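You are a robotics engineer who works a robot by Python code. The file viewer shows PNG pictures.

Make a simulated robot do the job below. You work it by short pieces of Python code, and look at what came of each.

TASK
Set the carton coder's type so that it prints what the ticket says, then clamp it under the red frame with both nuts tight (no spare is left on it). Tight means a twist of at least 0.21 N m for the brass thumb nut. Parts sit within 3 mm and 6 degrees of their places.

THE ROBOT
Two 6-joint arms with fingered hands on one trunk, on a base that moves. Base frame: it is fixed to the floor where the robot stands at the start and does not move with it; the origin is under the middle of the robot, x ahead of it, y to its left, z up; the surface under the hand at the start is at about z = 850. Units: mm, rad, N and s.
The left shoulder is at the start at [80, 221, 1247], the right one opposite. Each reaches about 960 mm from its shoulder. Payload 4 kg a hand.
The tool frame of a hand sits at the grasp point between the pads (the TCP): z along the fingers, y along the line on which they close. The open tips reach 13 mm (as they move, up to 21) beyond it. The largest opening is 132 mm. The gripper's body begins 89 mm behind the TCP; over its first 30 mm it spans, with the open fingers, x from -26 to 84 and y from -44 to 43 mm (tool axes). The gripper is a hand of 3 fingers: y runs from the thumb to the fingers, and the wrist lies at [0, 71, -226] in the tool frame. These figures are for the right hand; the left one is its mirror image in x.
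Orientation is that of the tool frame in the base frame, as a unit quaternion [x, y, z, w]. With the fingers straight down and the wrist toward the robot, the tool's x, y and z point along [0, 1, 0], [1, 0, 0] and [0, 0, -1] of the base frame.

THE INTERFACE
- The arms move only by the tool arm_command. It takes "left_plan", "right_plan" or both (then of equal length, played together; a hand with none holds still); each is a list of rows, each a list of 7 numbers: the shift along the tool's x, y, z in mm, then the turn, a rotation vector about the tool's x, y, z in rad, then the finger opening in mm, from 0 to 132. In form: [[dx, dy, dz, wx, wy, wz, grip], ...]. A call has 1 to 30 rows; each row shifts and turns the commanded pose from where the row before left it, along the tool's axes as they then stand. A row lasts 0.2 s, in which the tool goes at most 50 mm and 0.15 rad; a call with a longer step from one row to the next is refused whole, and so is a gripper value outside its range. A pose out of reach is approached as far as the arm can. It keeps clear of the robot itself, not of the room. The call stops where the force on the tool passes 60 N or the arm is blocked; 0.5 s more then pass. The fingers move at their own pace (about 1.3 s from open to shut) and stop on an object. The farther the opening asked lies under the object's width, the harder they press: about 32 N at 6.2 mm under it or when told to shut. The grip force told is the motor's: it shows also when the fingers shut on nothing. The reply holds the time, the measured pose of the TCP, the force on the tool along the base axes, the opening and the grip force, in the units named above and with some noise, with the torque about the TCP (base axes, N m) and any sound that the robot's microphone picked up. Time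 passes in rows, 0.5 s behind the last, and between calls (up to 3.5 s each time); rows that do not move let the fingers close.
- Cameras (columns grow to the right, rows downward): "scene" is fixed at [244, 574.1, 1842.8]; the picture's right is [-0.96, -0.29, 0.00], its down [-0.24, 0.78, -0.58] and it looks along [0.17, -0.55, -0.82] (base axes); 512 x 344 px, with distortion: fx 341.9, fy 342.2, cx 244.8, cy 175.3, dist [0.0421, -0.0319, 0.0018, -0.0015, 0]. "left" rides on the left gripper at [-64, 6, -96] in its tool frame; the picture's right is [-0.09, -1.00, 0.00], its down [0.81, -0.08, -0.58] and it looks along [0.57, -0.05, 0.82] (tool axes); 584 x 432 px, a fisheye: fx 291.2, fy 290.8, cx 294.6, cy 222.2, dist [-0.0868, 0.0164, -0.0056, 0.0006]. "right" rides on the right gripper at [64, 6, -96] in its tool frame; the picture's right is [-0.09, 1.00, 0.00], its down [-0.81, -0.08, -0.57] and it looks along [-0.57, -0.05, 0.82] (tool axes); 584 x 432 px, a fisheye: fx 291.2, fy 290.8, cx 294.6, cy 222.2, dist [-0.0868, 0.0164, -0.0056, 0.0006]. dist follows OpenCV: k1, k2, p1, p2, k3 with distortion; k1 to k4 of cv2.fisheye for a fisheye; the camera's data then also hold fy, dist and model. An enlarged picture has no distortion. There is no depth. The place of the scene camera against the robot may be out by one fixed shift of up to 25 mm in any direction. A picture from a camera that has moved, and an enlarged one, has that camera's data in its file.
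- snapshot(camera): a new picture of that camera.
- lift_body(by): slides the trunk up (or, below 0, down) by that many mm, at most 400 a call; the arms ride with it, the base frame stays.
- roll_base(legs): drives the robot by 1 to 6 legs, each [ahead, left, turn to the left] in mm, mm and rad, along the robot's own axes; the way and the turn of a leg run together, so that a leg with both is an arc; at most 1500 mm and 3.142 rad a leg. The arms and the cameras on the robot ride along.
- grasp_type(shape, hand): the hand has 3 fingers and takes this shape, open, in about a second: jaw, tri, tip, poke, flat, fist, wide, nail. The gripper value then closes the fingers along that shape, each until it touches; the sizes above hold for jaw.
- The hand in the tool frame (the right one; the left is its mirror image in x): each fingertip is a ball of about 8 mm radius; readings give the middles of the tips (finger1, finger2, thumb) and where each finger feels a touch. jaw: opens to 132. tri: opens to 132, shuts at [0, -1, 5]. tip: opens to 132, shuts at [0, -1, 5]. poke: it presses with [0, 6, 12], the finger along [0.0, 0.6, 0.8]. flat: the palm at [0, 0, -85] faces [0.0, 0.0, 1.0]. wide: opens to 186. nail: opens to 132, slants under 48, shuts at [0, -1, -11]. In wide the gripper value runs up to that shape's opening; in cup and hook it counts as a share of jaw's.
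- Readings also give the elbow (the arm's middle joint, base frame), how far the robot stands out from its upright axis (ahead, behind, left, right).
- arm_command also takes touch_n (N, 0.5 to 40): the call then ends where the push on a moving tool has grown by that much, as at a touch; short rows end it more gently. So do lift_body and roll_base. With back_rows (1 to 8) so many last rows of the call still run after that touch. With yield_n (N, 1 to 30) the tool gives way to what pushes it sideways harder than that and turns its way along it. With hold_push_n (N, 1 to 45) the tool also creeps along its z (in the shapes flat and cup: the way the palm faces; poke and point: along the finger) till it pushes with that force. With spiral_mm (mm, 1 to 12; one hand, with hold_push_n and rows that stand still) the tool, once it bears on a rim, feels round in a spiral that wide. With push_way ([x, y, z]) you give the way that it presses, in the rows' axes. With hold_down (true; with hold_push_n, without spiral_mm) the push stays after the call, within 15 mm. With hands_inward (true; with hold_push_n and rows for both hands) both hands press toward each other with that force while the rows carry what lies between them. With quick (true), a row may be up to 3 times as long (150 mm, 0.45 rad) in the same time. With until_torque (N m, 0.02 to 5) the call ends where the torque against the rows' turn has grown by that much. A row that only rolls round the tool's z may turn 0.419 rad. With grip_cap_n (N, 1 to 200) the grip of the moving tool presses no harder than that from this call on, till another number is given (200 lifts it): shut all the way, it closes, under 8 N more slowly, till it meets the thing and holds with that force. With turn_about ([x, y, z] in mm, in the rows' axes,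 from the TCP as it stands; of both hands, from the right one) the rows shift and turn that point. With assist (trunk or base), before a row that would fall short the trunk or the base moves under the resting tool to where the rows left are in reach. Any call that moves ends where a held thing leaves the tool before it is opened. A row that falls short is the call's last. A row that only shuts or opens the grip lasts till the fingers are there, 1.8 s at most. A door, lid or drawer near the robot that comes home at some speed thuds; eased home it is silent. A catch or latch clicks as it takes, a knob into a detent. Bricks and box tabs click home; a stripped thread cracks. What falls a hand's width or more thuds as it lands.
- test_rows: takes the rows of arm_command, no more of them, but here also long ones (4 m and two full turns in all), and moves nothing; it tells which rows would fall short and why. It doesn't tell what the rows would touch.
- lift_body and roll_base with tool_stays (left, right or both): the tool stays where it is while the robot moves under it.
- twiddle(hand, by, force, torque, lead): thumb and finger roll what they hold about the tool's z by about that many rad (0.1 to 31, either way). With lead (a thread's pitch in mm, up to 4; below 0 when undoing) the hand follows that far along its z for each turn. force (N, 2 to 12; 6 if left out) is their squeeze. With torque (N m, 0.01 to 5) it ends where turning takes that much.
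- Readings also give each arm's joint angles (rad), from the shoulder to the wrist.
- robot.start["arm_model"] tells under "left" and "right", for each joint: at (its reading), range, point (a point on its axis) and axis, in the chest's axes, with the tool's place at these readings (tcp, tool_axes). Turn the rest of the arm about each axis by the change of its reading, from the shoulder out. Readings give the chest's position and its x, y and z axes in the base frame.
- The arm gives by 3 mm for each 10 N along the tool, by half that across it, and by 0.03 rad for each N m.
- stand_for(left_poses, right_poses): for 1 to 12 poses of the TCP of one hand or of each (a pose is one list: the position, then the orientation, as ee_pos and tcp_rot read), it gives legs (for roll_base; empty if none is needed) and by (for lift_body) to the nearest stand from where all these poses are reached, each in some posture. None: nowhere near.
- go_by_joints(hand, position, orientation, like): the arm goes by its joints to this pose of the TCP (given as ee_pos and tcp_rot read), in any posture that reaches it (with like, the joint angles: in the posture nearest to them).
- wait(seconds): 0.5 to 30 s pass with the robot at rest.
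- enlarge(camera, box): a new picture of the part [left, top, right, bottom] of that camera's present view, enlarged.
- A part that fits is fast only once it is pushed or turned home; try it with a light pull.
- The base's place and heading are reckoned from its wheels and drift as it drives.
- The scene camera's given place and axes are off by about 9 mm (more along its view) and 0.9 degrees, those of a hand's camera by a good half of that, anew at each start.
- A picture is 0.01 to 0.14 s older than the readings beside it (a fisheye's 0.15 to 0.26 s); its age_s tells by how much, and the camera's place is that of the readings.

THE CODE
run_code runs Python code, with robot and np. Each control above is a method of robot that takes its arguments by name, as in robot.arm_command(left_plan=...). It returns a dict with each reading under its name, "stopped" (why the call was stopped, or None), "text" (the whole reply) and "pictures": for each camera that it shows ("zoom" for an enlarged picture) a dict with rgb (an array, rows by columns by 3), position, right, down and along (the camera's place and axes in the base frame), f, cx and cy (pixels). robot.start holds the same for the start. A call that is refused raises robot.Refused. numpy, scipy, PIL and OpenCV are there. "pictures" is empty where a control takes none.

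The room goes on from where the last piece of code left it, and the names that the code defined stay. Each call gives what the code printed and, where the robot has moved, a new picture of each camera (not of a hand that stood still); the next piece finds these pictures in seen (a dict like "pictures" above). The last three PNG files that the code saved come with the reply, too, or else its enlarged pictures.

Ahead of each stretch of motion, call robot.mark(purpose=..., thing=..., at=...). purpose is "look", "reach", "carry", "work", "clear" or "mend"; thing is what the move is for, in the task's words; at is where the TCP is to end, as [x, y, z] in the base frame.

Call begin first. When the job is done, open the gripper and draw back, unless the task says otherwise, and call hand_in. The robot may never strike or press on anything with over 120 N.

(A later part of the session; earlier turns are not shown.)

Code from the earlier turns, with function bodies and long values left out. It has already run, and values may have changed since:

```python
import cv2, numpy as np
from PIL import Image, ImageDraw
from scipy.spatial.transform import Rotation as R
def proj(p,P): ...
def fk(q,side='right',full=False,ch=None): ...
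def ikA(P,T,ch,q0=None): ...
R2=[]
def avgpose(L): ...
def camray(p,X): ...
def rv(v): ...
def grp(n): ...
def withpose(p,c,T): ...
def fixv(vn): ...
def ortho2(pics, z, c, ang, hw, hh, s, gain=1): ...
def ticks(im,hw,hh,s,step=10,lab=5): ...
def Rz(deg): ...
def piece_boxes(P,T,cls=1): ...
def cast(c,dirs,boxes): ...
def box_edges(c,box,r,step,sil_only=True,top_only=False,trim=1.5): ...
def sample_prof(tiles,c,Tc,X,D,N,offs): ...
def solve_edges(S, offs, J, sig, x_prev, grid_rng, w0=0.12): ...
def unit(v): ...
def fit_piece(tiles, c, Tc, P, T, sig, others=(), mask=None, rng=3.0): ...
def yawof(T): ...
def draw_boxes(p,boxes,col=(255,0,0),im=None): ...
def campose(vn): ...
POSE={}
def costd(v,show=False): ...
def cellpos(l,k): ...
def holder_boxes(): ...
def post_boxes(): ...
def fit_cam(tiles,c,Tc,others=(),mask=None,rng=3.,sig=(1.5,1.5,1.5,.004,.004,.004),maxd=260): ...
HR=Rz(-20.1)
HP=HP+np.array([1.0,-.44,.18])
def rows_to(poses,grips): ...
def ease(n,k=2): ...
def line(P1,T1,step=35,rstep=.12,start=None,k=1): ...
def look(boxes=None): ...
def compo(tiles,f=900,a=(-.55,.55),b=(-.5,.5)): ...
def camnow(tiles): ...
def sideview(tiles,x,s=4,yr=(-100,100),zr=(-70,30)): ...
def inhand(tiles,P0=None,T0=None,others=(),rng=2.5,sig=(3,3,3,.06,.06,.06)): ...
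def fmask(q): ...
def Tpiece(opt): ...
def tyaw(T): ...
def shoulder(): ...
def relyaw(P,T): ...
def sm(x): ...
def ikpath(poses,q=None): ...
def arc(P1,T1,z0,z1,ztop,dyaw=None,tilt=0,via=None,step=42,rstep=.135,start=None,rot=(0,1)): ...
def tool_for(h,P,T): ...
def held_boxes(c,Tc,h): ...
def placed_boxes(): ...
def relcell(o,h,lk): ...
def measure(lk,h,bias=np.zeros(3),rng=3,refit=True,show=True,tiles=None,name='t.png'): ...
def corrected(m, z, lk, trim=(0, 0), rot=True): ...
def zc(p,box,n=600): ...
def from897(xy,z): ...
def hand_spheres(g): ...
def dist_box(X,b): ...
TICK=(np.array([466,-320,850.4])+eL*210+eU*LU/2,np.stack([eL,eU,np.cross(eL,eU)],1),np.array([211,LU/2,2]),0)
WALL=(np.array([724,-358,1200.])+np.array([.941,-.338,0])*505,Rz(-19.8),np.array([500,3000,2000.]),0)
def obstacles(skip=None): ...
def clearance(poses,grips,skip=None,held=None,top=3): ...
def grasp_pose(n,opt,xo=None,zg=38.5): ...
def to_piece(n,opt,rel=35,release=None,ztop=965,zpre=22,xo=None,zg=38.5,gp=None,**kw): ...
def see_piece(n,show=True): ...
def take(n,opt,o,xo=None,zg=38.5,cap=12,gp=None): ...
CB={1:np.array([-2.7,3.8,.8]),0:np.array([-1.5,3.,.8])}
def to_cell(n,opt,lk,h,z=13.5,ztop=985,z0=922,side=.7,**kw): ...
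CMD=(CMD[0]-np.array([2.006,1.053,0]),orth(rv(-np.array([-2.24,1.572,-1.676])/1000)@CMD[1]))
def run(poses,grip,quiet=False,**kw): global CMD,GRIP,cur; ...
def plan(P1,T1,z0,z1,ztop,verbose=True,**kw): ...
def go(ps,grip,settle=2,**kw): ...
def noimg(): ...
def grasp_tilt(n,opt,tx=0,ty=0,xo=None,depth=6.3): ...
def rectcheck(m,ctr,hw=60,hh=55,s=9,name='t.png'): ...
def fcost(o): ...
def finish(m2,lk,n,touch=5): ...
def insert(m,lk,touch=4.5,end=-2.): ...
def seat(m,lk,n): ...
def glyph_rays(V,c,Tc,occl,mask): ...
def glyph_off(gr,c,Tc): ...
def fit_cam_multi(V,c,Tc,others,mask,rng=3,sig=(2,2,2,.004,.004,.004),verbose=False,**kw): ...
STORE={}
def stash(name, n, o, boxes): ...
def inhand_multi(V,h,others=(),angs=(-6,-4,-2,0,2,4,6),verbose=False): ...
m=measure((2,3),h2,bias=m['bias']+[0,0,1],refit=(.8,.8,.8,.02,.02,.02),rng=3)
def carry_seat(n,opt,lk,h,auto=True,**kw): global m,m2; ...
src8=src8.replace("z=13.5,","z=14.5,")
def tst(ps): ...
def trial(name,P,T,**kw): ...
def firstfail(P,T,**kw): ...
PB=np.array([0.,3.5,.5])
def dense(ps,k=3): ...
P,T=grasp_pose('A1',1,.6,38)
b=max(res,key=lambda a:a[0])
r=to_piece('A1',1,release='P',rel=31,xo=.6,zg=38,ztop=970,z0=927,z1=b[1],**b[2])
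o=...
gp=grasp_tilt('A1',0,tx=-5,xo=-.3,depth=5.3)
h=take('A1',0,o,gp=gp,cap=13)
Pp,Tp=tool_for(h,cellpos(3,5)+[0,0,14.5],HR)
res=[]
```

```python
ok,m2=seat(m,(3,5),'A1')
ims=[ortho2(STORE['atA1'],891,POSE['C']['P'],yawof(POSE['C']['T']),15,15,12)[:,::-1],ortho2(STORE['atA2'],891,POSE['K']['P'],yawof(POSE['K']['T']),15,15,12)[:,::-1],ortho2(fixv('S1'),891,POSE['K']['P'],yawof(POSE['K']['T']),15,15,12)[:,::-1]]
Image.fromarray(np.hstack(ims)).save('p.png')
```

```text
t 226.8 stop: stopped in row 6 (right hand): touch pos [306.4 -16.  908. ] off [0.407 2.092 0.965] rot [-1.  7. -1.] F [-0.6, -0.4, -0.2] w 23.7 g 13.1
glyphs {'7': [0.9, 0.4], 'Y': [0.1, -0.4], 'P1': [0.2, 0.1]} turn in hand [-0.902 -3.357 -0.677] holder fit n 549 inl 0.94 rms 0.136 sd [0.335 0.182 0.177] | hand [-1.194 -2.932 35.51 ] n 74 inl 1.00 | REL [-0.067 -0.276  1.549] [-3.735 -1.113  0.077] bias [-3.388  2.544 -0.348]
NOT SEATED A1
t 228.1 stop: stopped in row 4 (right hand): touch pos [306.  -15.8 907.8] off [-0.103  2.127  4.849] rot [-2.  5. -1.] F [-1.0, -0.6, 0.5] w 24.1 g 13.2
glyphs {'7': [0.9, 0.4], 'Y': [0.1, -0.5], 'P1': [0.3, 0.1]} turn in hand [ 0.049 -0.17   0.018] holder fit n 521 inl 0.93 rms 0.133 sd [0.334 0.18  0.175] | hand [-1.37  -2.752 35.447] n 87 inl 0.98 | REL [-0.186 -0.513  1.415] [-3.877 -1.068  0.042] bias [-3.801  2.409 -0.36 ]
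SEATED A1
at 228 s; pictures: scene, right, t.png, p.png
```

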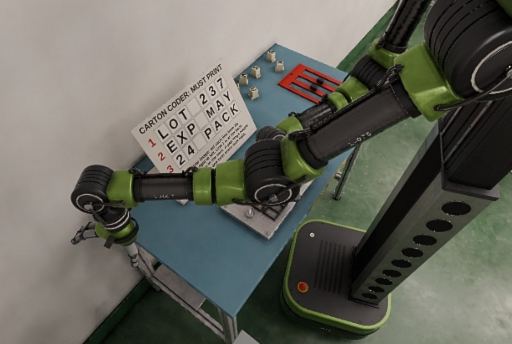

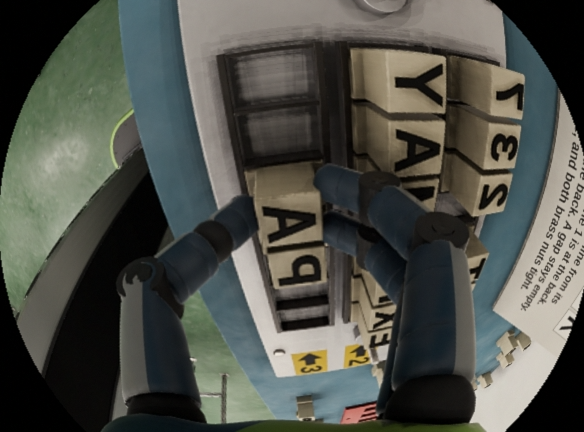

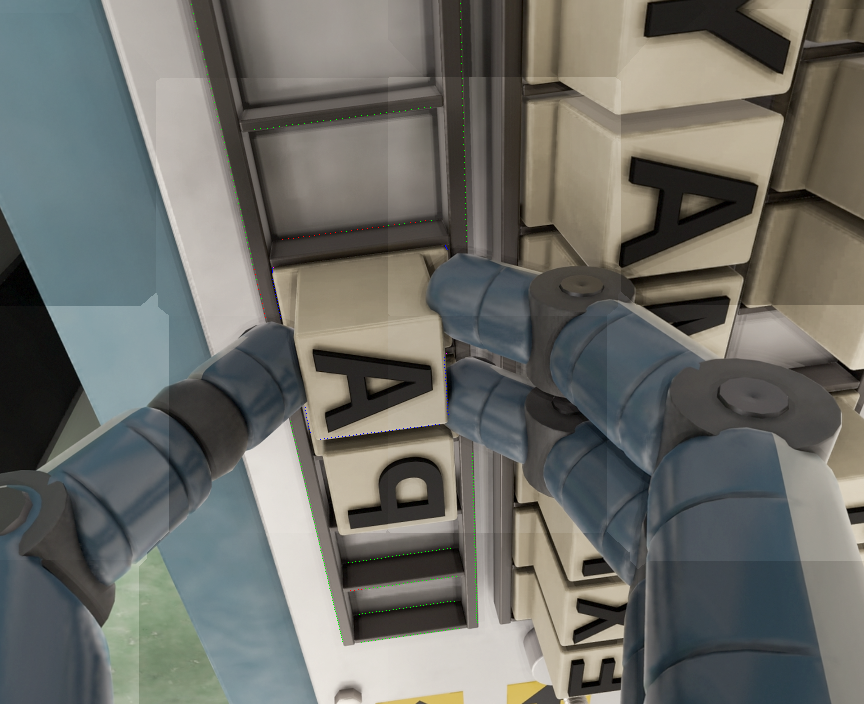

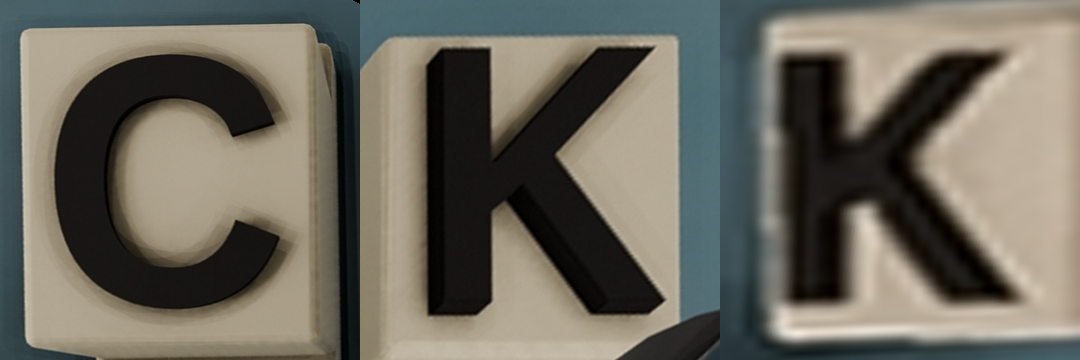

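```python
def armclear(ps,Q=None):
    Q=ikpath(ps) if Q is None else Q;X=[]
    for q in Q:
        pts=fk(q[:7],full=True)[2]
        X+=[pts[3]+(pts[5]-pts[3])*u for u in np.linspace(0,1,8)]
    X=np.array(X);return {n:round(float(dist_box(X,b).min()-60),1) for n,b in(('ticket',TICK),('wall',WALL))}
CH=np.array(cur['chest position']);CA=np.array(cur['chest axes']).T
for ty in(0,-7):
    g_=grasp_tilt('C',1,tx=-2,ty=ty,xo=.6,depth=7);print(ty,clearance([g_,(g_[0]+[0,0,40],g_[1])],42,skip='C'),ikA(*g_,CH)[1])
gp=g_;res=[]
for c2 in((-60,-60),(-100,-60),(-120,-20)):
    for via in((-20,-40),(-40,-60)):
        for rot in((0,.7),(0,.85)):
            kw=dict(ztop2=965,c2=np.array(c2,float),via=np.array(via,float),rot=rot,slow=1.5,tilts=(0,12,25))
            ps,mg=plan(gp[0]+[0,0,23]-PB,gp[1],927,922,965,verbose=False,**kw);cl=clearance(dense(ps)[8:],42,skip='C');print(c2,via,rot,round(mg,2),len(ps),cl,armclear(ps))
            res.append((dict(cl).get('ticket',30) if mg>.03 else -9,kw))
noimg()
```

```text
0 [('ticket', 17.2), ('wall', 17.8), ('N', 19.6)] 0.3567806513726288
-7 [('N', 17.5), ('wall', 22.3), ('U', 31.9)] 0.5090141644938216
(-60, -60) (-20, -40) (0, 0.7) 0.12 26 [('P1', 13.3), ('X', 15.4), ('E', 15.4)] {'ticket': 41.7, 'wall': 72.2}
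(-60, -60) (-20, -40) (0, 0.85) 0.1 24 [('P1', 15.4), ('E', 17.8), ('X', 17.8)] {'ticket': 41.7, 'wall': 72.2}
(-60, -60) (-40, -60) (0, 0.7) 0.12 26 [('P1', 13.3), ('posts', 13.9), ('E', 15.4)] {'ticket': 41.7, 'wall': 72.2}
(-60, -60) (-40, -60) (0, 0.85) 0.1 24 [('posts', 14.1), ('P1', 15.4), ('E', 17.7)] {'ticket': 41.7, 'wall': 72.2}
(-100, -60) (-20, -40) (0, 0.7) 0.12 26 [('P1', 13.4), ('E', 15.4), ('X', 15.4)] {'ticket': 41.7, 'wall': 72.2}
(-100, -60) (-20, -40) (0, 0.85) 0.1 24 [('P1', 15.5), ('posts', 16.2), ('E', 17.8)] {'ticket': 41.7, 'wall': 72.2}
(-100, -60) (-40, -60) (0, 0.7) 0.12 27 [('posts', 10.1), ('P1', 13.2), ('E', 15.4)] {'ticket': 41.7, 'wall': 72.2}
(-100, -60) (-40, -60) (0, 0.85) 0.1 25 [('posts', 9.7), ('P1', 15.2), ('E', 17.8)] {'ticket': 41.7, 'wall': 72.2}
(-120, -20) (-20, -40) (0, 0.7) 0.13 27 [('P1', 13.3), ('posts', 15.0), ('A1', 15.2)] {'ticket': 41.7, 'wall': 72.2}
(-120, -20) (-20, -40) (0, 0.85) 0.1 25 [('posts', 14.7), ('P1', 15.3), ('E', 17.8)] {'ticket': 41.7, 'wall': 72.2}
(-120, -20) (-40, -60) (0, 0.7) 0.13 27 [('posts', 8.7), ('P1', 13.3), ('A1', 15.4)] {'ticket': 41.7, 'wall': 72.2}
(-120, -20) (-40, -60) (0, 0.85) 0.1 25 [('posts', 9.3), ('P1', 15.3), ('E', 17.9)] {'ticket': 41.7, 'wall': 72.2}
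at 228 s; pictures: none, as the robot has not moved
```

```python
gp=grasp_tilt('C',1,tx=-2,ty=-6,xo=.6,depth=7.3)
PB=np.array([0.5,4.,0.])
r=to_piece('C',1,release='A',rel=31,gp=gp,ztop=972,ztop2=965,z0=930,z1=922,zpre=24,c2=np.array([-60,-60.]),via=np.array([-20,-40.]),rot=(0,.85),slow=1.5,tilts=(0,12,25))
if r:o=see_piece('C')
else:noimg()
```

```text
rows 24 dyaw 135 tilt 25 margin 0.08 at 5 max dq 0.19
clear [('C', 12.7), ('P1', 19.1), ('wall', 20.7)]
every row is in reach
t 235.3 stop: None pos [ 604.2 -503.   910.3] off [ 0.694 -0.067 -1.37 ] rot [3. 4. 5.] F [0.0, 0.0, 0.0] w 42.6 g 0.0
C seen [-2.678 -0.699 -0.258] dyaw -0.6 n 250 inl 1.00 rms 0.019
at 235 s; pictures: scene, right, p.png
```

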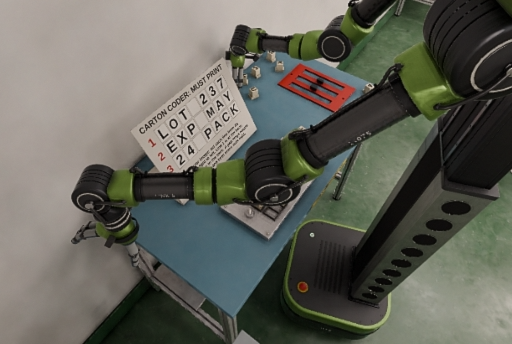

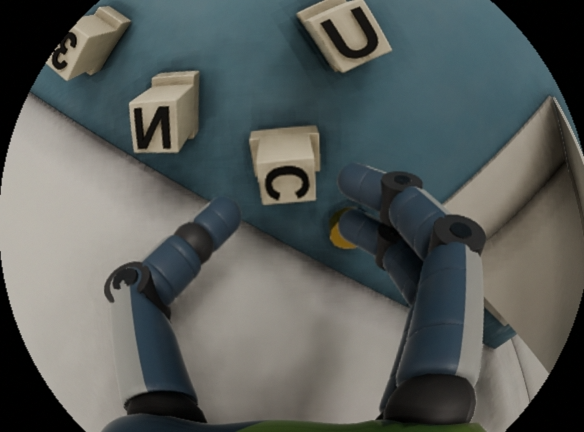

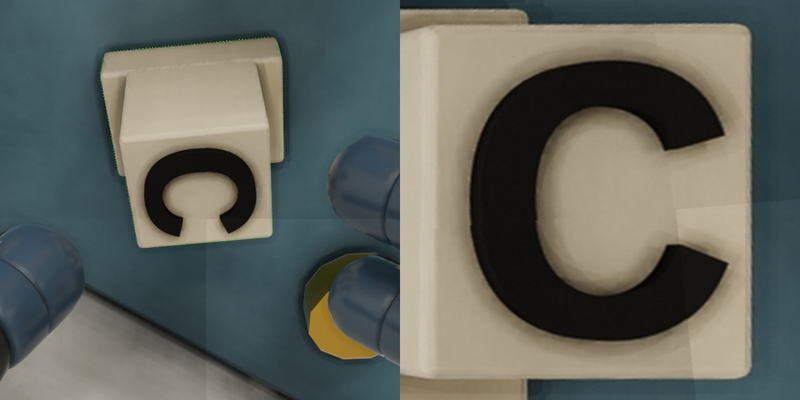

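```python
stash('atC','C',o,[[300,180,400,280],[215,200,315,300],[340,230,440,330],[120,150,240,270]])
src8=src8.replace("if mg<0 or cl[0][1]<-2","big=dict(clearance(dense([(p+CB[opt],t) for p,t in ps])[3:],25,skip=n,held=h,top=40));ac=armclear(ps);print('ticket',big['ticket'],'wall',big['wall'],ac)\n    if min(big['ticket'],big['wall'],*ac.values())<8 or mg<0 or cl[0][1]<-2");exec(src8)
CB[1]=np.array([-3.8,1.8,0.])
gp=grasp_tilt('C',1,tx=-2,ty=-6,xo=.6,depth=6.8)
h=take('C',1,o,gp=gp,cap=13)
if h and h['inl']>.8:ok=carry_seat('C',1,(3,6),h,auto=False,side=1.,z0=930,z1=962,ztop=980,ztop2=990,c1=np.array([-110,-30.]),via=np.array([-30,-20.]),rot=(.1,1),tilts=(0,))
```

```text
t 237.8 stop: None pos [ 601.7 -503.6  886.8] off [ 0.863  0.029 -2.07 ] rot [3. 6. 6.] F [-0.6, 0.2, 0.2] w 25.0 g 13.2
[[12.0, 19.0, 5.1], [-12.5, 19.0, 4.9], [-0.5, -20.0, 2.9]] [[11.9, 13.3, 5.5], [-12.2, 13.9, 4.8], [-0.2, -12.9, 4.0]]
in hand [ 3.535 -2.155 36.896] [ 0.876 -0.041 -0.123] n 203 inl 1.00 rms 0.021
rows 21 dyaw 47 tilt 0 margin 0.52 at 15 max dq 0.18
clear [('A1', 1.5), ('A2', 11.6), ('Y', 16.2)]
every row is in reach
ticket 43.1 wall 29.4 {'ticket': 39.2, 'wall': 73.8}
t 242.5 stop: None pos [317.    9.7 921.8] off [ 1.13   1.167 -0.305] rot [-2.  3.  1.] F [-0.2, -0.3, 0.1] w 25.0 g 12.8
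glyphs {'P2': [0.4, 0.5], 'M': [0.3, 0.5], 'P1': [0.5, 0.5], 'A1': [-0.0, 0.6]} turn in hand [ 0.434  0.443 -0.395] holder fit n 288 inl 0.91 rms 0.078 sd [0.279 0.433 0.182] | hand [ 3.532 -2.219 36.922] n 121 inl 1.00 | REL [-0.307  1.685 15.983] [-0.786 -0.394  0.519] bias [-3.785  2.767  1.514]
HOLD
at 243 s; pictures: scene, right, t.png
```

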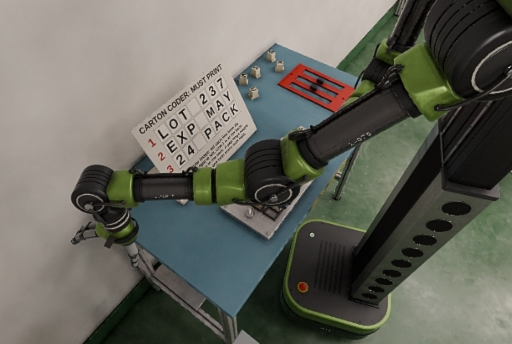

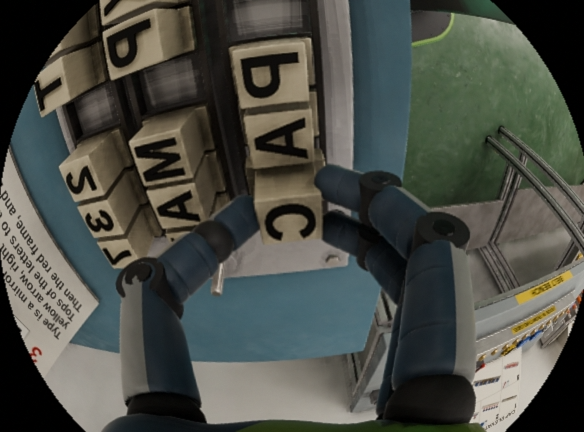

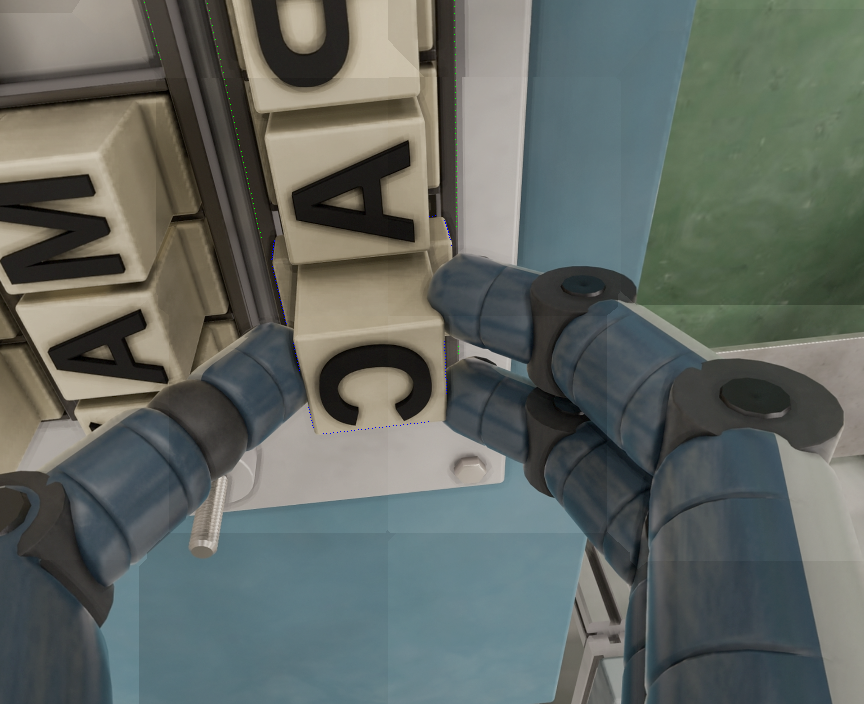

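```python
def trim(m,dx,dy):
    v=np.array([dx,dy,0]);m['d']=m['d']+v;m['Pt']=m['Pt']+HR@v;m['bias']=m['bias']+HR@v
trim(m,-.2,-.35)
ok,m2=seat(m,(3,6),'C')
CH=np.array(cur['chest position'])
for opt,tx in((0,-6),(0,-9),(1,0)):
    g_=grasp_tilt('K',opt,tx=tx,xo=0,depth=7.2);print(opt,tx,clearance([g_,(g_[0]+[0,0,30],g_[1])],42,skip='K'),[(np.round(ikA(g_[0]+[0,0,z],g_[1],CH)[0],2),round(float(ikA(g_[0]+[0,0,z],g_[1],CH)[1]),2)) for z in(0,30)])
```

```text
t 244.6 stop: stopped in row 6 (right hand): touch pos [316.5   6.4 907.3] off [ 0.55  -0.141  2.968] rot [-2.  1.  1.] F [0.0, 0.4, 0.0] w 25.6 g 12.9
glyphs {'M': [0.1, 0.7], 'P1': [0.5, 0.5], 'A1': [0.4, 0.3]} turn in hand [-0.291 -0.023  0.041] holder fit n 357 inl 0.83 rms 0.091 sd [0.265 0.396 0.18 ] | hand [ 3.473 -2.174 36.624] n 97 inl 1.00 | REL [ 0.447  0.655 -0.771] [ 0.385 -0.022 -0.002] bias [-3.702  2.787 -0.75 ]
SEATED C
0 -6 [('R', 35.7), ('wall', 42.9), ('3b', 44.8)] [(array([ 0.68,  0.87,  0.  ,  0.03, -0.48, -1.3 , -0.71]), -9.0), (array([ 0.68,  0.65,  0.  ,  0.54, -0.47, -1.58, -0.85]), 0.19)]
0 -9 [('R', 35.8), ('3b', 46.5), ('wall', 53.2)] [(array([ 0.7 ,  0.76,  0.  ,  0.24, -0.44, -1.36, -0.78]), -9.0), (array([ 0.7 ,  0.6 ,  0.  ,  0.65, -0.43, -1.58, -0.89]), 0.3)]
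1 0 [('R', 48.0), ('3b', 53.6), ('wall', 60.0)] [(array([ 0.87,  0.43,  0.  ,  0.82,  0.74, -1.04,  1.69]), 0.47), (array([ 0.87,  0.38,  0.  ,  0.99,  0.7 , -1.14,  1.78]), 0.64)]
at 245 s; pictures: scene, right, t.png
```

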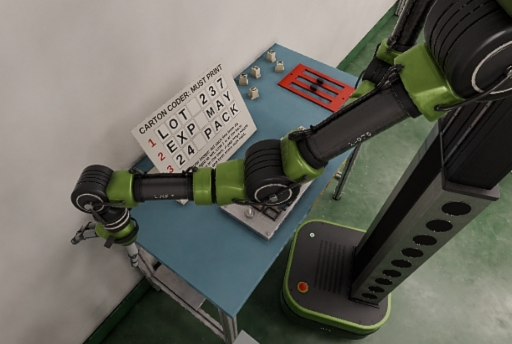

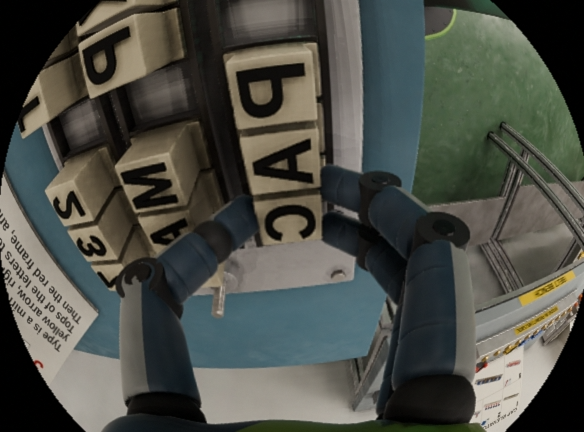

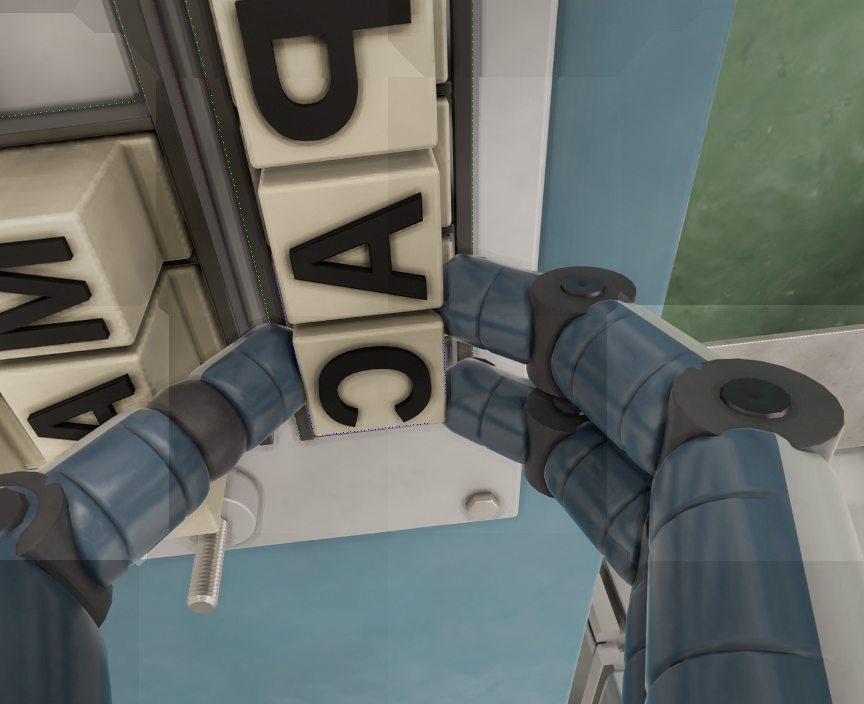

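```python
for ty in(-6,-9,-12):
    g_=grasp_tilt('K',0,tx=-6,ty=ty,xo=0,depth=8);o_=POSE['K'];hh=dict(P=g_[1].T@(o_['P']-g_[0]),T=g_[1].T@o_['T']);pl=tool_for(hh,cellpos(3,7),HR)
    print(ty,np.round(ikA(*g_,CH)[0],2),'place',[round(float(ikA(pl[0]+[0,0,z],pl[1],CH)[1]),2) for z in(0,55)],clearance([pl],25,skip='K'),clearance([pl],31,skip='K'))
gp=grasp_tilt('K',0,tx=-6,ty=-9,xo=0,depth=8)
PB=np.array([3.,3.,-.5])
r=to_piece('K',0,release='C',rel=33,gp=gp,ztop=975,ztop2=965,z0=930,z1=922,zpre=25,via=np.array([-20,0.]),slow=1.5)
if r:o=see_piece('K')
else:noimg()
```

```text
-6 [ 0.65  0.65  0.    0.44 -0.52 -1.44 -0.71] place [0.33, 0.18] [('C', -1.5), ('Y', 0.8), ('A2', 3.8)] [('Y', -0.3), ('C', 1.8), ('A2', 2.5)]
-9 [ 0.64  0.59  0.    0.56 -0.54 -1.46 -0.69] place [0.32, 0.16] [('C', -1.6), ('Y', 0.2), ('A2', 4.5)] [('Y', -0.8), ('C', 1.8), ('A2', 3.0)]
-12 [ 0.63  0.54  0.    0.63 -0.57 -1.47 -0.65] place [0.31, 0.15] [('C', -1.6), ('Y', -0.2), ('A2', 5.1)] [('Y', -1.2), ('C', 1.7), ('A2', 3.6)]
rows 22 dyaw -145 tilt 0 margin 0.31 at 17 max dq 0.23
clear [('K', 14.3), ('P1', 24.7), ('M', 25.4)]
every row is in reach
t 251.6 stop: None pos [ 459.1 -702.   911.7] off [ 0.502 -2.062 -0.725] rot [-2.  4.  5.] F [-0.3, 0.7, -0.4] w 42.2 g 0.1
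K seen [-1.635  2.391  0.215] dyaw -1.1 n 253 inl 1.00 rms 0.024
at 252 s; pictures: scene, right, p.png
```

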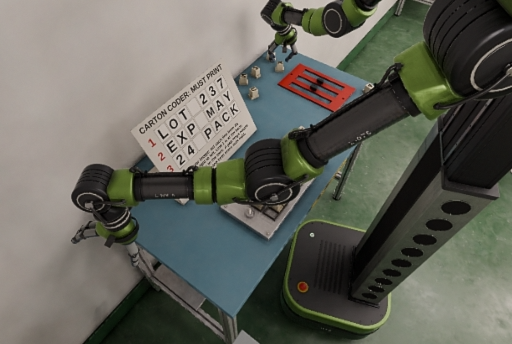

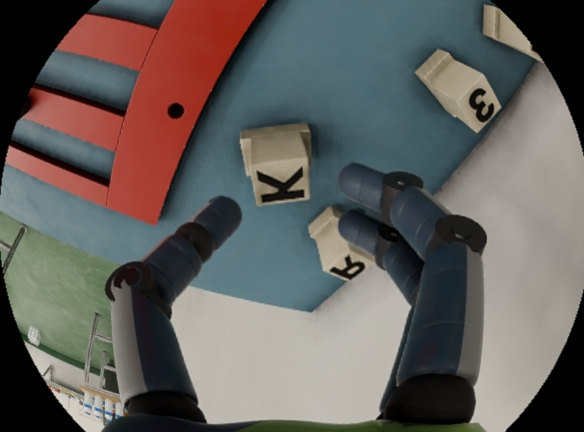

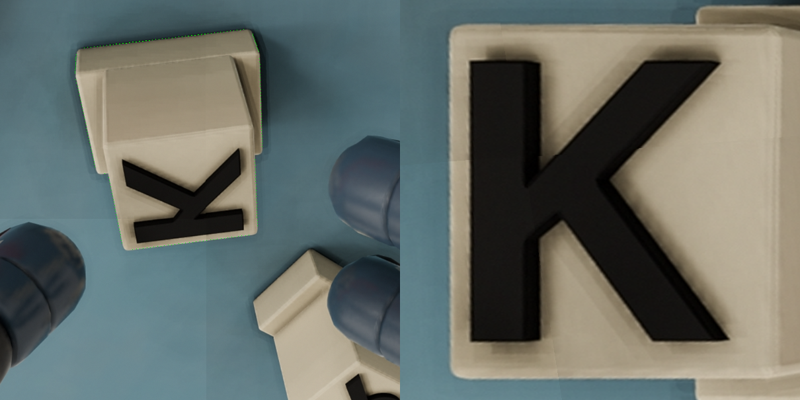

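```python
stash('atK','K',o,[[125,60,225,160],[80,140,190,250],[150,0,280,110],[20,20,140,140]])
gp=grasp_tilt('K',0,tx=-6,ty=-7.5,xo=-.3,depth=6.8)
CB[0]=np.array([-3.8,1.9,0.])
h=take('K',0,o,gp=gp,cap=13)
if h and h['inl']>.8:ok=carry_seat('K',0,(3,7),h,auto=False,side=.8,z0=930,z1=962,ztop=985,ztop2=990,via=np.array([-20,0.]),tilts=(0,6,12))
```

```text
t 254.2 stop: None pos [ 457.5 -697.4  889.1] off [ 0.562 -0.023  0.297] rot [-3. -4.  1.] F [0.8, 0.0, 0.0] w 24.3 g 13.4
[[11.9, 20.1, 5.3], [-11.7, 20.0, 5.6], [-0.2, -19.7, 3.0]] [[10.9, 14.0, 4.2], [-12.6, 15.2, 4.6], [0.5, -13.0, 4.1]]
in hand [ 2.28  -3.099 36.111] [ 0.652 -0.451 -0.259] n 202 inl 1.00 rms 0.021
rows 24 dyaw -34 tilt 12 margin -0.08 at 12 max dq 0.20
clear [('C', 3.7), ('Y', 12.7), ('A2', 15.6)]
right hand would fall short: row 9, 10, 11, 12, 13, 14, 15, 16, 17, 19 (row 9: joint 5 at its end (1 is at the shoulder); short by 42.0 mm and 0.035 rad; another posture of the arm reaches the last pose; with assist the robot looks for a place from which the rows are in reach)
ticket 101.7 wall 67.4 {'ticket': 158.7, 'wall': 61.3}
NOT RUN
at 254 s; pictures: scene, right
```

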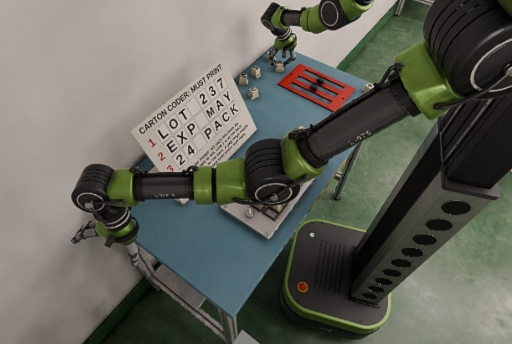

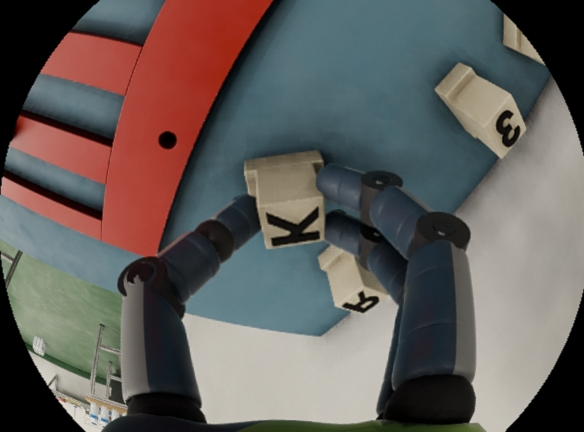

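```python
ok=carry_seat('K',0,(3,7),h,auto=False,side=.8,z0=925,z1=962,ztop=975,ztop2=990,tilts=(18,25,32))
```

```text
rows 24 dyaw -34 tilt 25 margin 0.1 at 17 max dq 0.25
clear [('C', 3.7), ('Y', 12.7), ('A2', 15.6)]
every row is in reach
ticket 79.6 wall 67.4 {'ticket': 166.9, 'wall': 61.3}
t 260.2 stop: None pos [324.1  37.  919.7] off [-1.425 -0.153 -1.515] rot [-2.  3.  3.] F [0.5, -0.3, -0.9] w 24.0 g 12.9
glyphs {'7': [0.6, -0.2]} turn in hand [-0.225  0.267  0.382] holder fit n 306 inl 0.92 rms 0.109 sd [0.315 0.295 0.304] | hand [ 2.611 -3.04  36.577] n 199 inl 0.95 | REL [-1.137  1.333 13.165] [ 0.948 -0.012 -0.043] bias [-4.884  2.13  -0.818]
HOLD
at 260 s; pictures: scene, right, t.png
```

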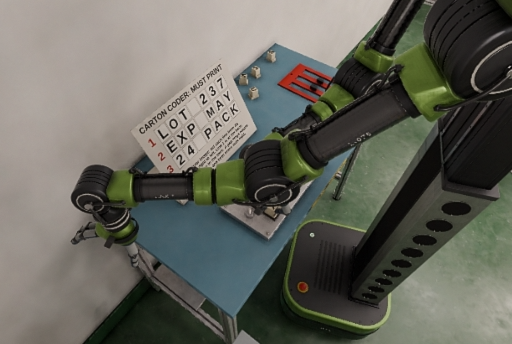

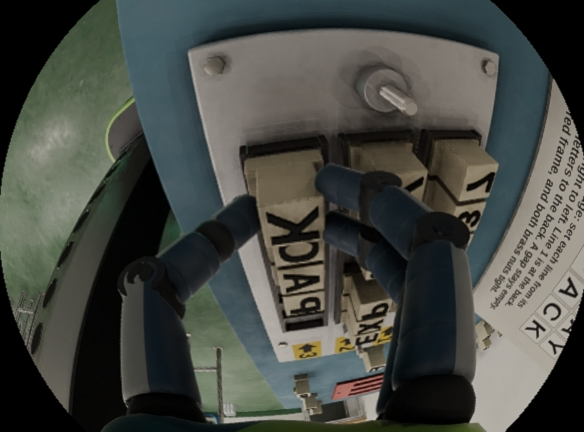

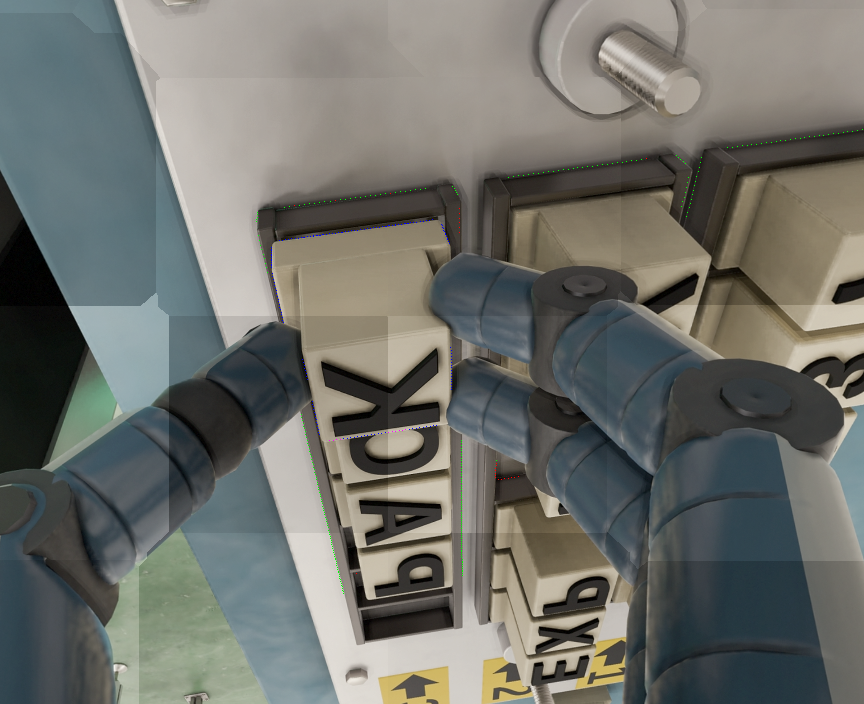

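```python
rectcheck(m,(-15,95),hw=22,hh=68,s=10,name='t.png');Image.open('t.png').rotate(-90,expand=True).save('t.png')
STORE['atKcell']=[withpose(p,m['o']['c'],m['o']['Tc']) for p in m['V']]
```

```text
at 260 s; pictures: t.png
```

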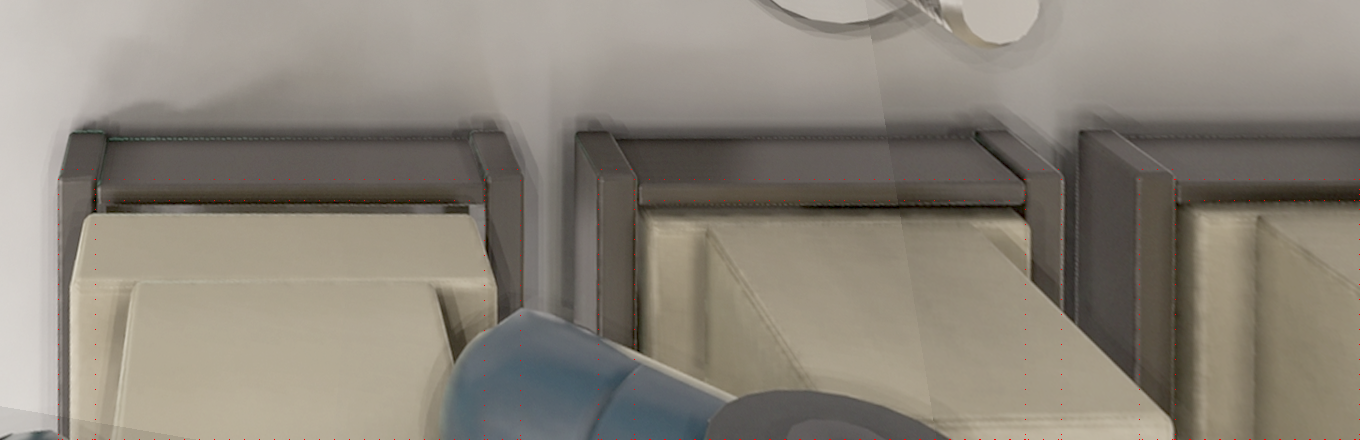

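```python
trim(m,-.05,.3)
ok,m2=seat(m,(3,7),'K')
```

```text
t 262.3 stop: stopped in row 6 (right hand): touch pos [326.3  36.3 907.6] off [0.007 0.521 2.579] rot [0. 2. 2.] F [-2.0, 0.2, 1.1] w 23.9 g 12.9
glyphs {'C': [0.4, 0.2]} turn in hand [ 0.059 -0.009 -0.281] holder fit n 327 inl 0.94 rms 0.063 sd [0.254 0.226 0.276] | hand [ 2.367 -3.244 36.677] n 95 inl 0.98 | REL [ 0.565 -1.    -0.833] [-0.253 -0.171  0.225] bias [-4.481  1.656 -1.153]
SEATED K
at 262 s; pictures: scene, right, t.png
```

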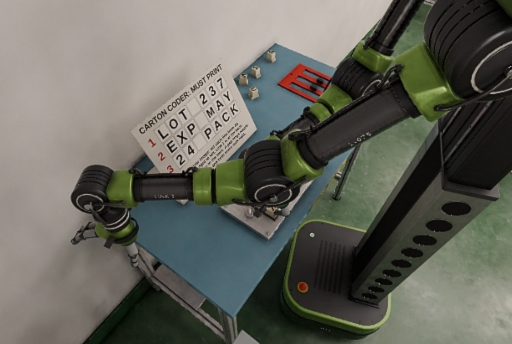

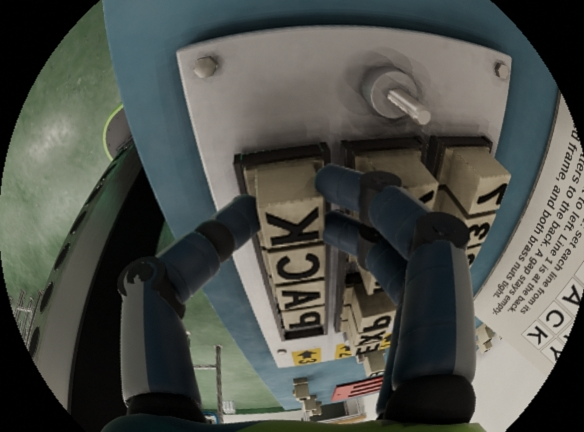

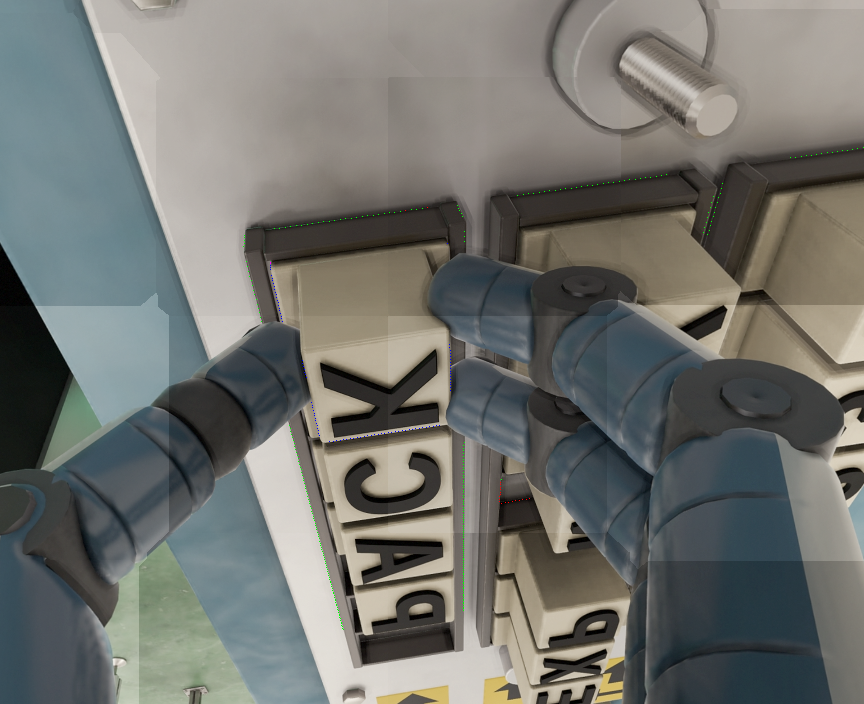

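```python
STORE['atKcell2']=[withpose(p,m2['o']['c'],m2['o']['Tc']) for p in m2['V']]
FC=np.array([287,-608.]);FA=-21.5
ims=[]
for v in(fixv('R0'),fixv('S1'),STORE['atP2']):
    ims.append(ticks(ortho2(v,856,FC,FA,100,160,2.9),100,160,2.9))
Image.fromarray(np.hstack(ims)).save('t.png')
Image.fromarray(np.hstack([ticks(ortho2(STORE['atK'],856,FC+Rz(FA)[:2,:2]@[110,-20],FA,75,50,6),75,50,6),ticks(ortho2(STORE['atA2'],856,FC+Rz(FA)[:2,:2]@[0,0],FA,55,50,6),55,50,6)])).save('t2.png')
```

```text
at 262 s; pictures: t.png, t2.png
```

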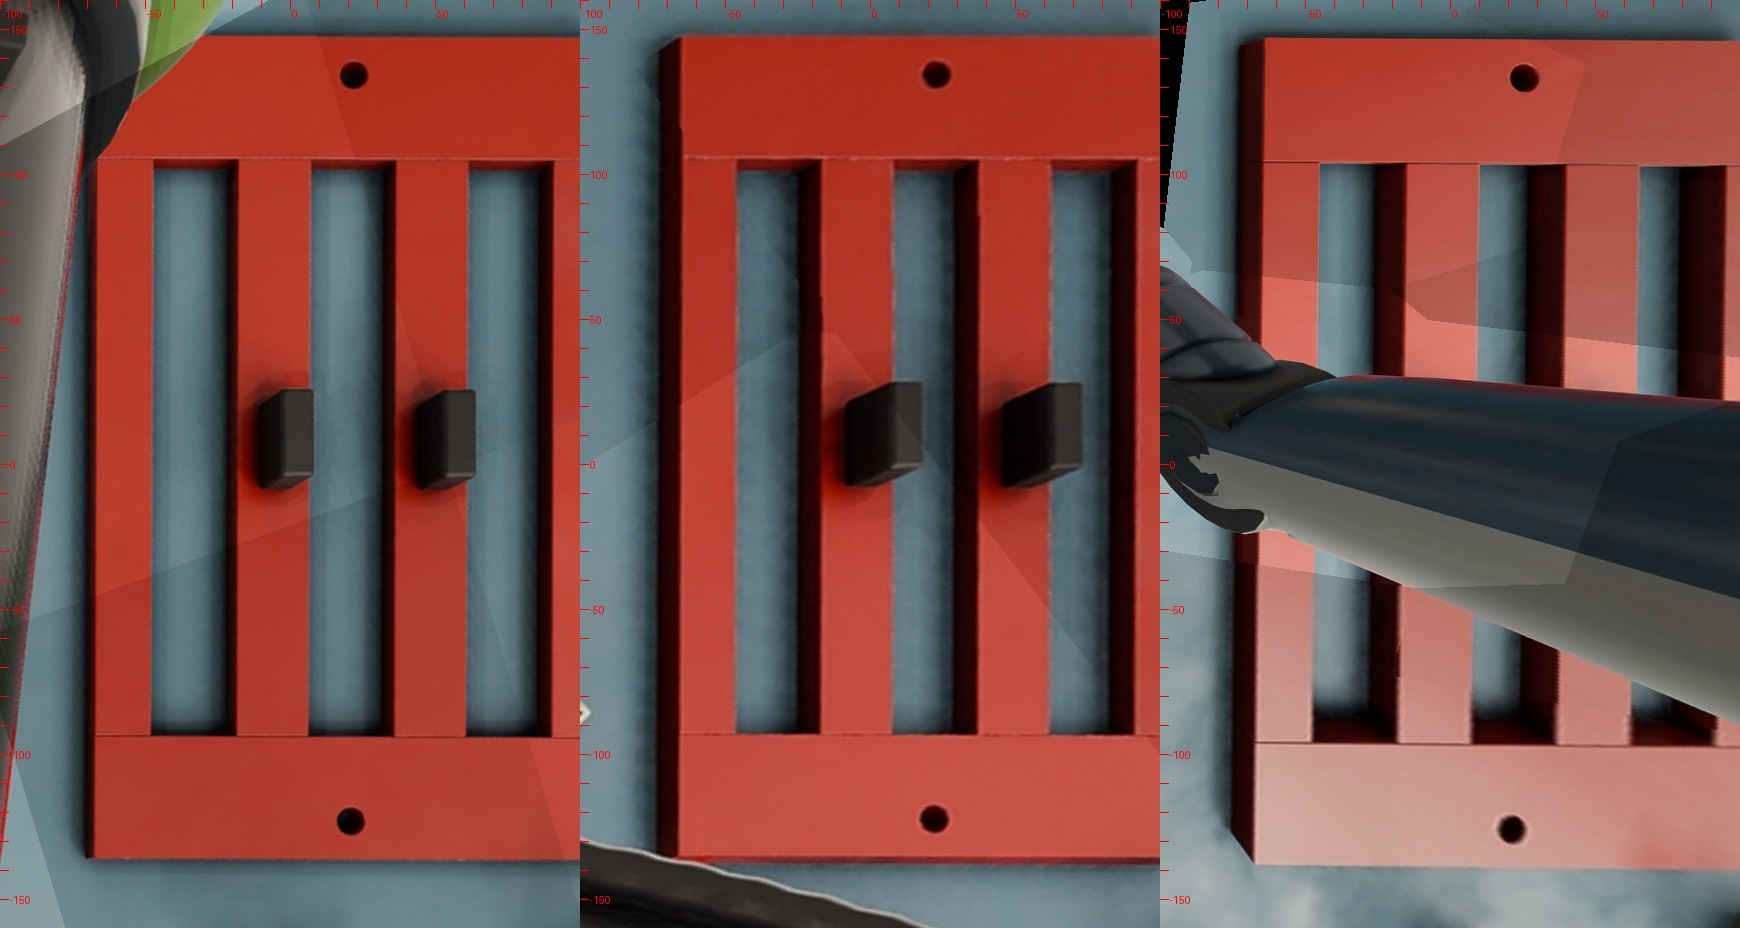

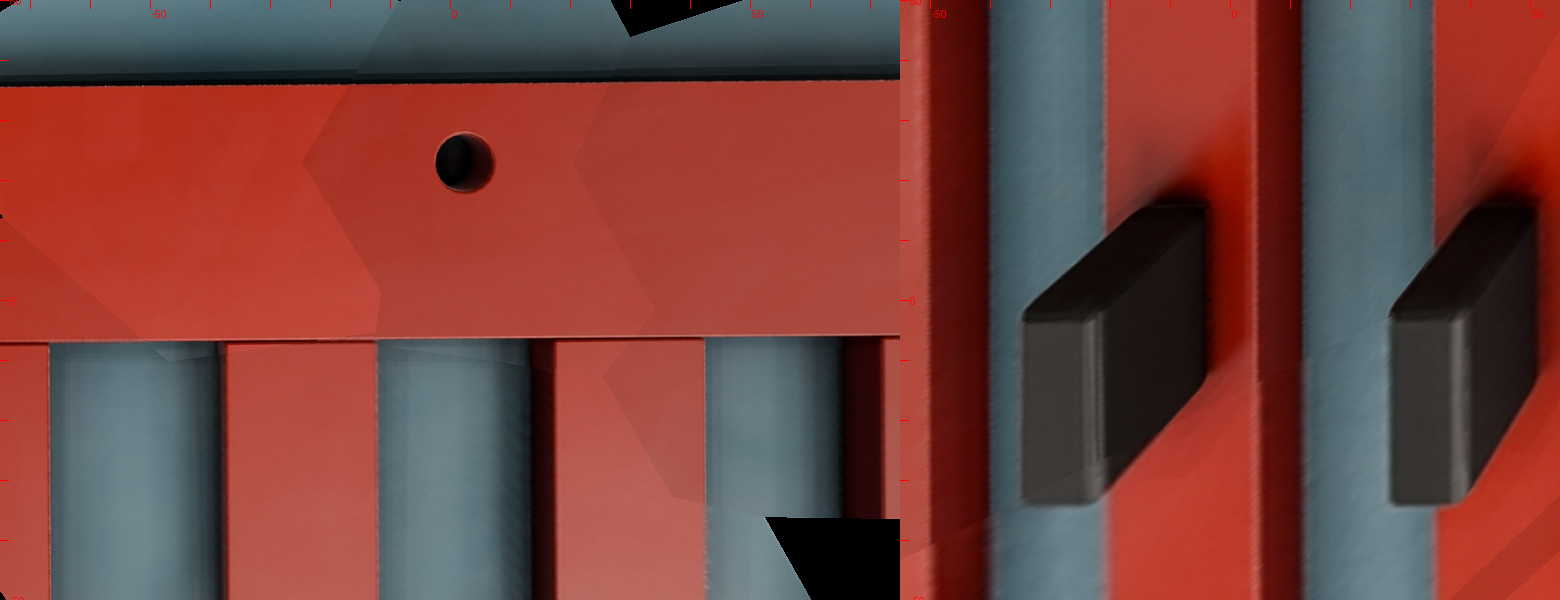

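```python
ims=[ticks(ortho2(STORE['atA1'],864,(641,-441),0,25,25,9),25,25,9,5,2),ticks(ortho2(STORE['atP2'],864,(641,-441),0,25,25,9),25,25,9,5,2),ticks(ortho2(STORE['atX'],864,(123,-438),0,25,25,9),25,25,9,5,2),ticks(ortho2(fixv('R2'),864,(123,-438),0,25,25,9),25,25,9,5,2)]
Image.fromarray(np.hstack(ims)).save('t.png')
for k in('atA1','atP2','atX'):print(k,STORE[k][0]['position'])
print(fixv('R2')[0]['position'])
def vert(pics,C,ang,hw,z0,z1,s):
    # side view through the vertical plane at C, facing the camera
    c=pics[0]['position'];d=unit(np.r_[(np.array(C[:2])-c[:2]),0]);rt=np.array([d[1],-d[0],0])
    U,Z=np.meshgrid((np.arange(int(2*hw*s))+.5)/s-hw,z1-(np.arange(int((z1-z0)*s))+.5)/s);P=np.r_[C[:2],0]+U[...,None]*rt+Z[...,None]*np.array([0,0,1.])
    out=np.zeros(P.shape,np.uint8);best=np.zeros(U.shape)
    for p in pics:
        uv=proj(p,P).astype(np.float32);h,w=p['rgb'].shape[:2];m_=np.minimum(np.minimum(uv[...,0],w-1-uv[...,0]),np.minimum(uv[...,1],h-1-uv[...,1]));k=m_>best
        if k.any():out[k]=cv2.remap(p['rgb'],uv[...,0],uv[...,1],cv2.INTER_CUBIC)[k];best[k]=m_[k]
    I=Image.fromarray(out);D=ImageDraw.Draw(I)
    for z in range(int(np.ceil(z0/5))*5,int(z1),5):D.line([(0,(z1-z)*s),(12,(z1-z)*s)],fill=(255,0,0));D.text((14,(z1-z)*s-5),str(z),fill=(255,0,0))
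    D.line([(hw*s,0),(hw*s,20)],fill=(255,0,0));return np.array(I)
PL=HP+HR@np.array([0,128.5,0]);PR=HP+HR@np.array([0,-128.5,0]);print(PL,PR)
c5=campose('R2');o5=fit_cam(R2,*c5,rng=2,maxd=2000,sig=(2,2,2,1e-5,1e-5,.005));R2h=[withpose(p,o5['c'],o5['Tc']) for p in R2]
Image.fromarray(np.hstack([vert(R2h,PL,0,18,865,925,11),vert(R2h,PR,0,18,865,925,11),vert(fixv('S0'),PR,0,18,865,925,11)])).save('t2.png')
```

```text
atA1 [ 613.096 -474.973 1009.981]
atP2 [ 460.054 -419.615 1010.338]
atX [ 232.491 -370.401 1011.333]
[ 105.308 -332.751 1101.159]
[387.7    59.134 870.48 ] [ 299.379 -182.213  870.48 ]
at 262 s; pictures: t.png, t2.png
```

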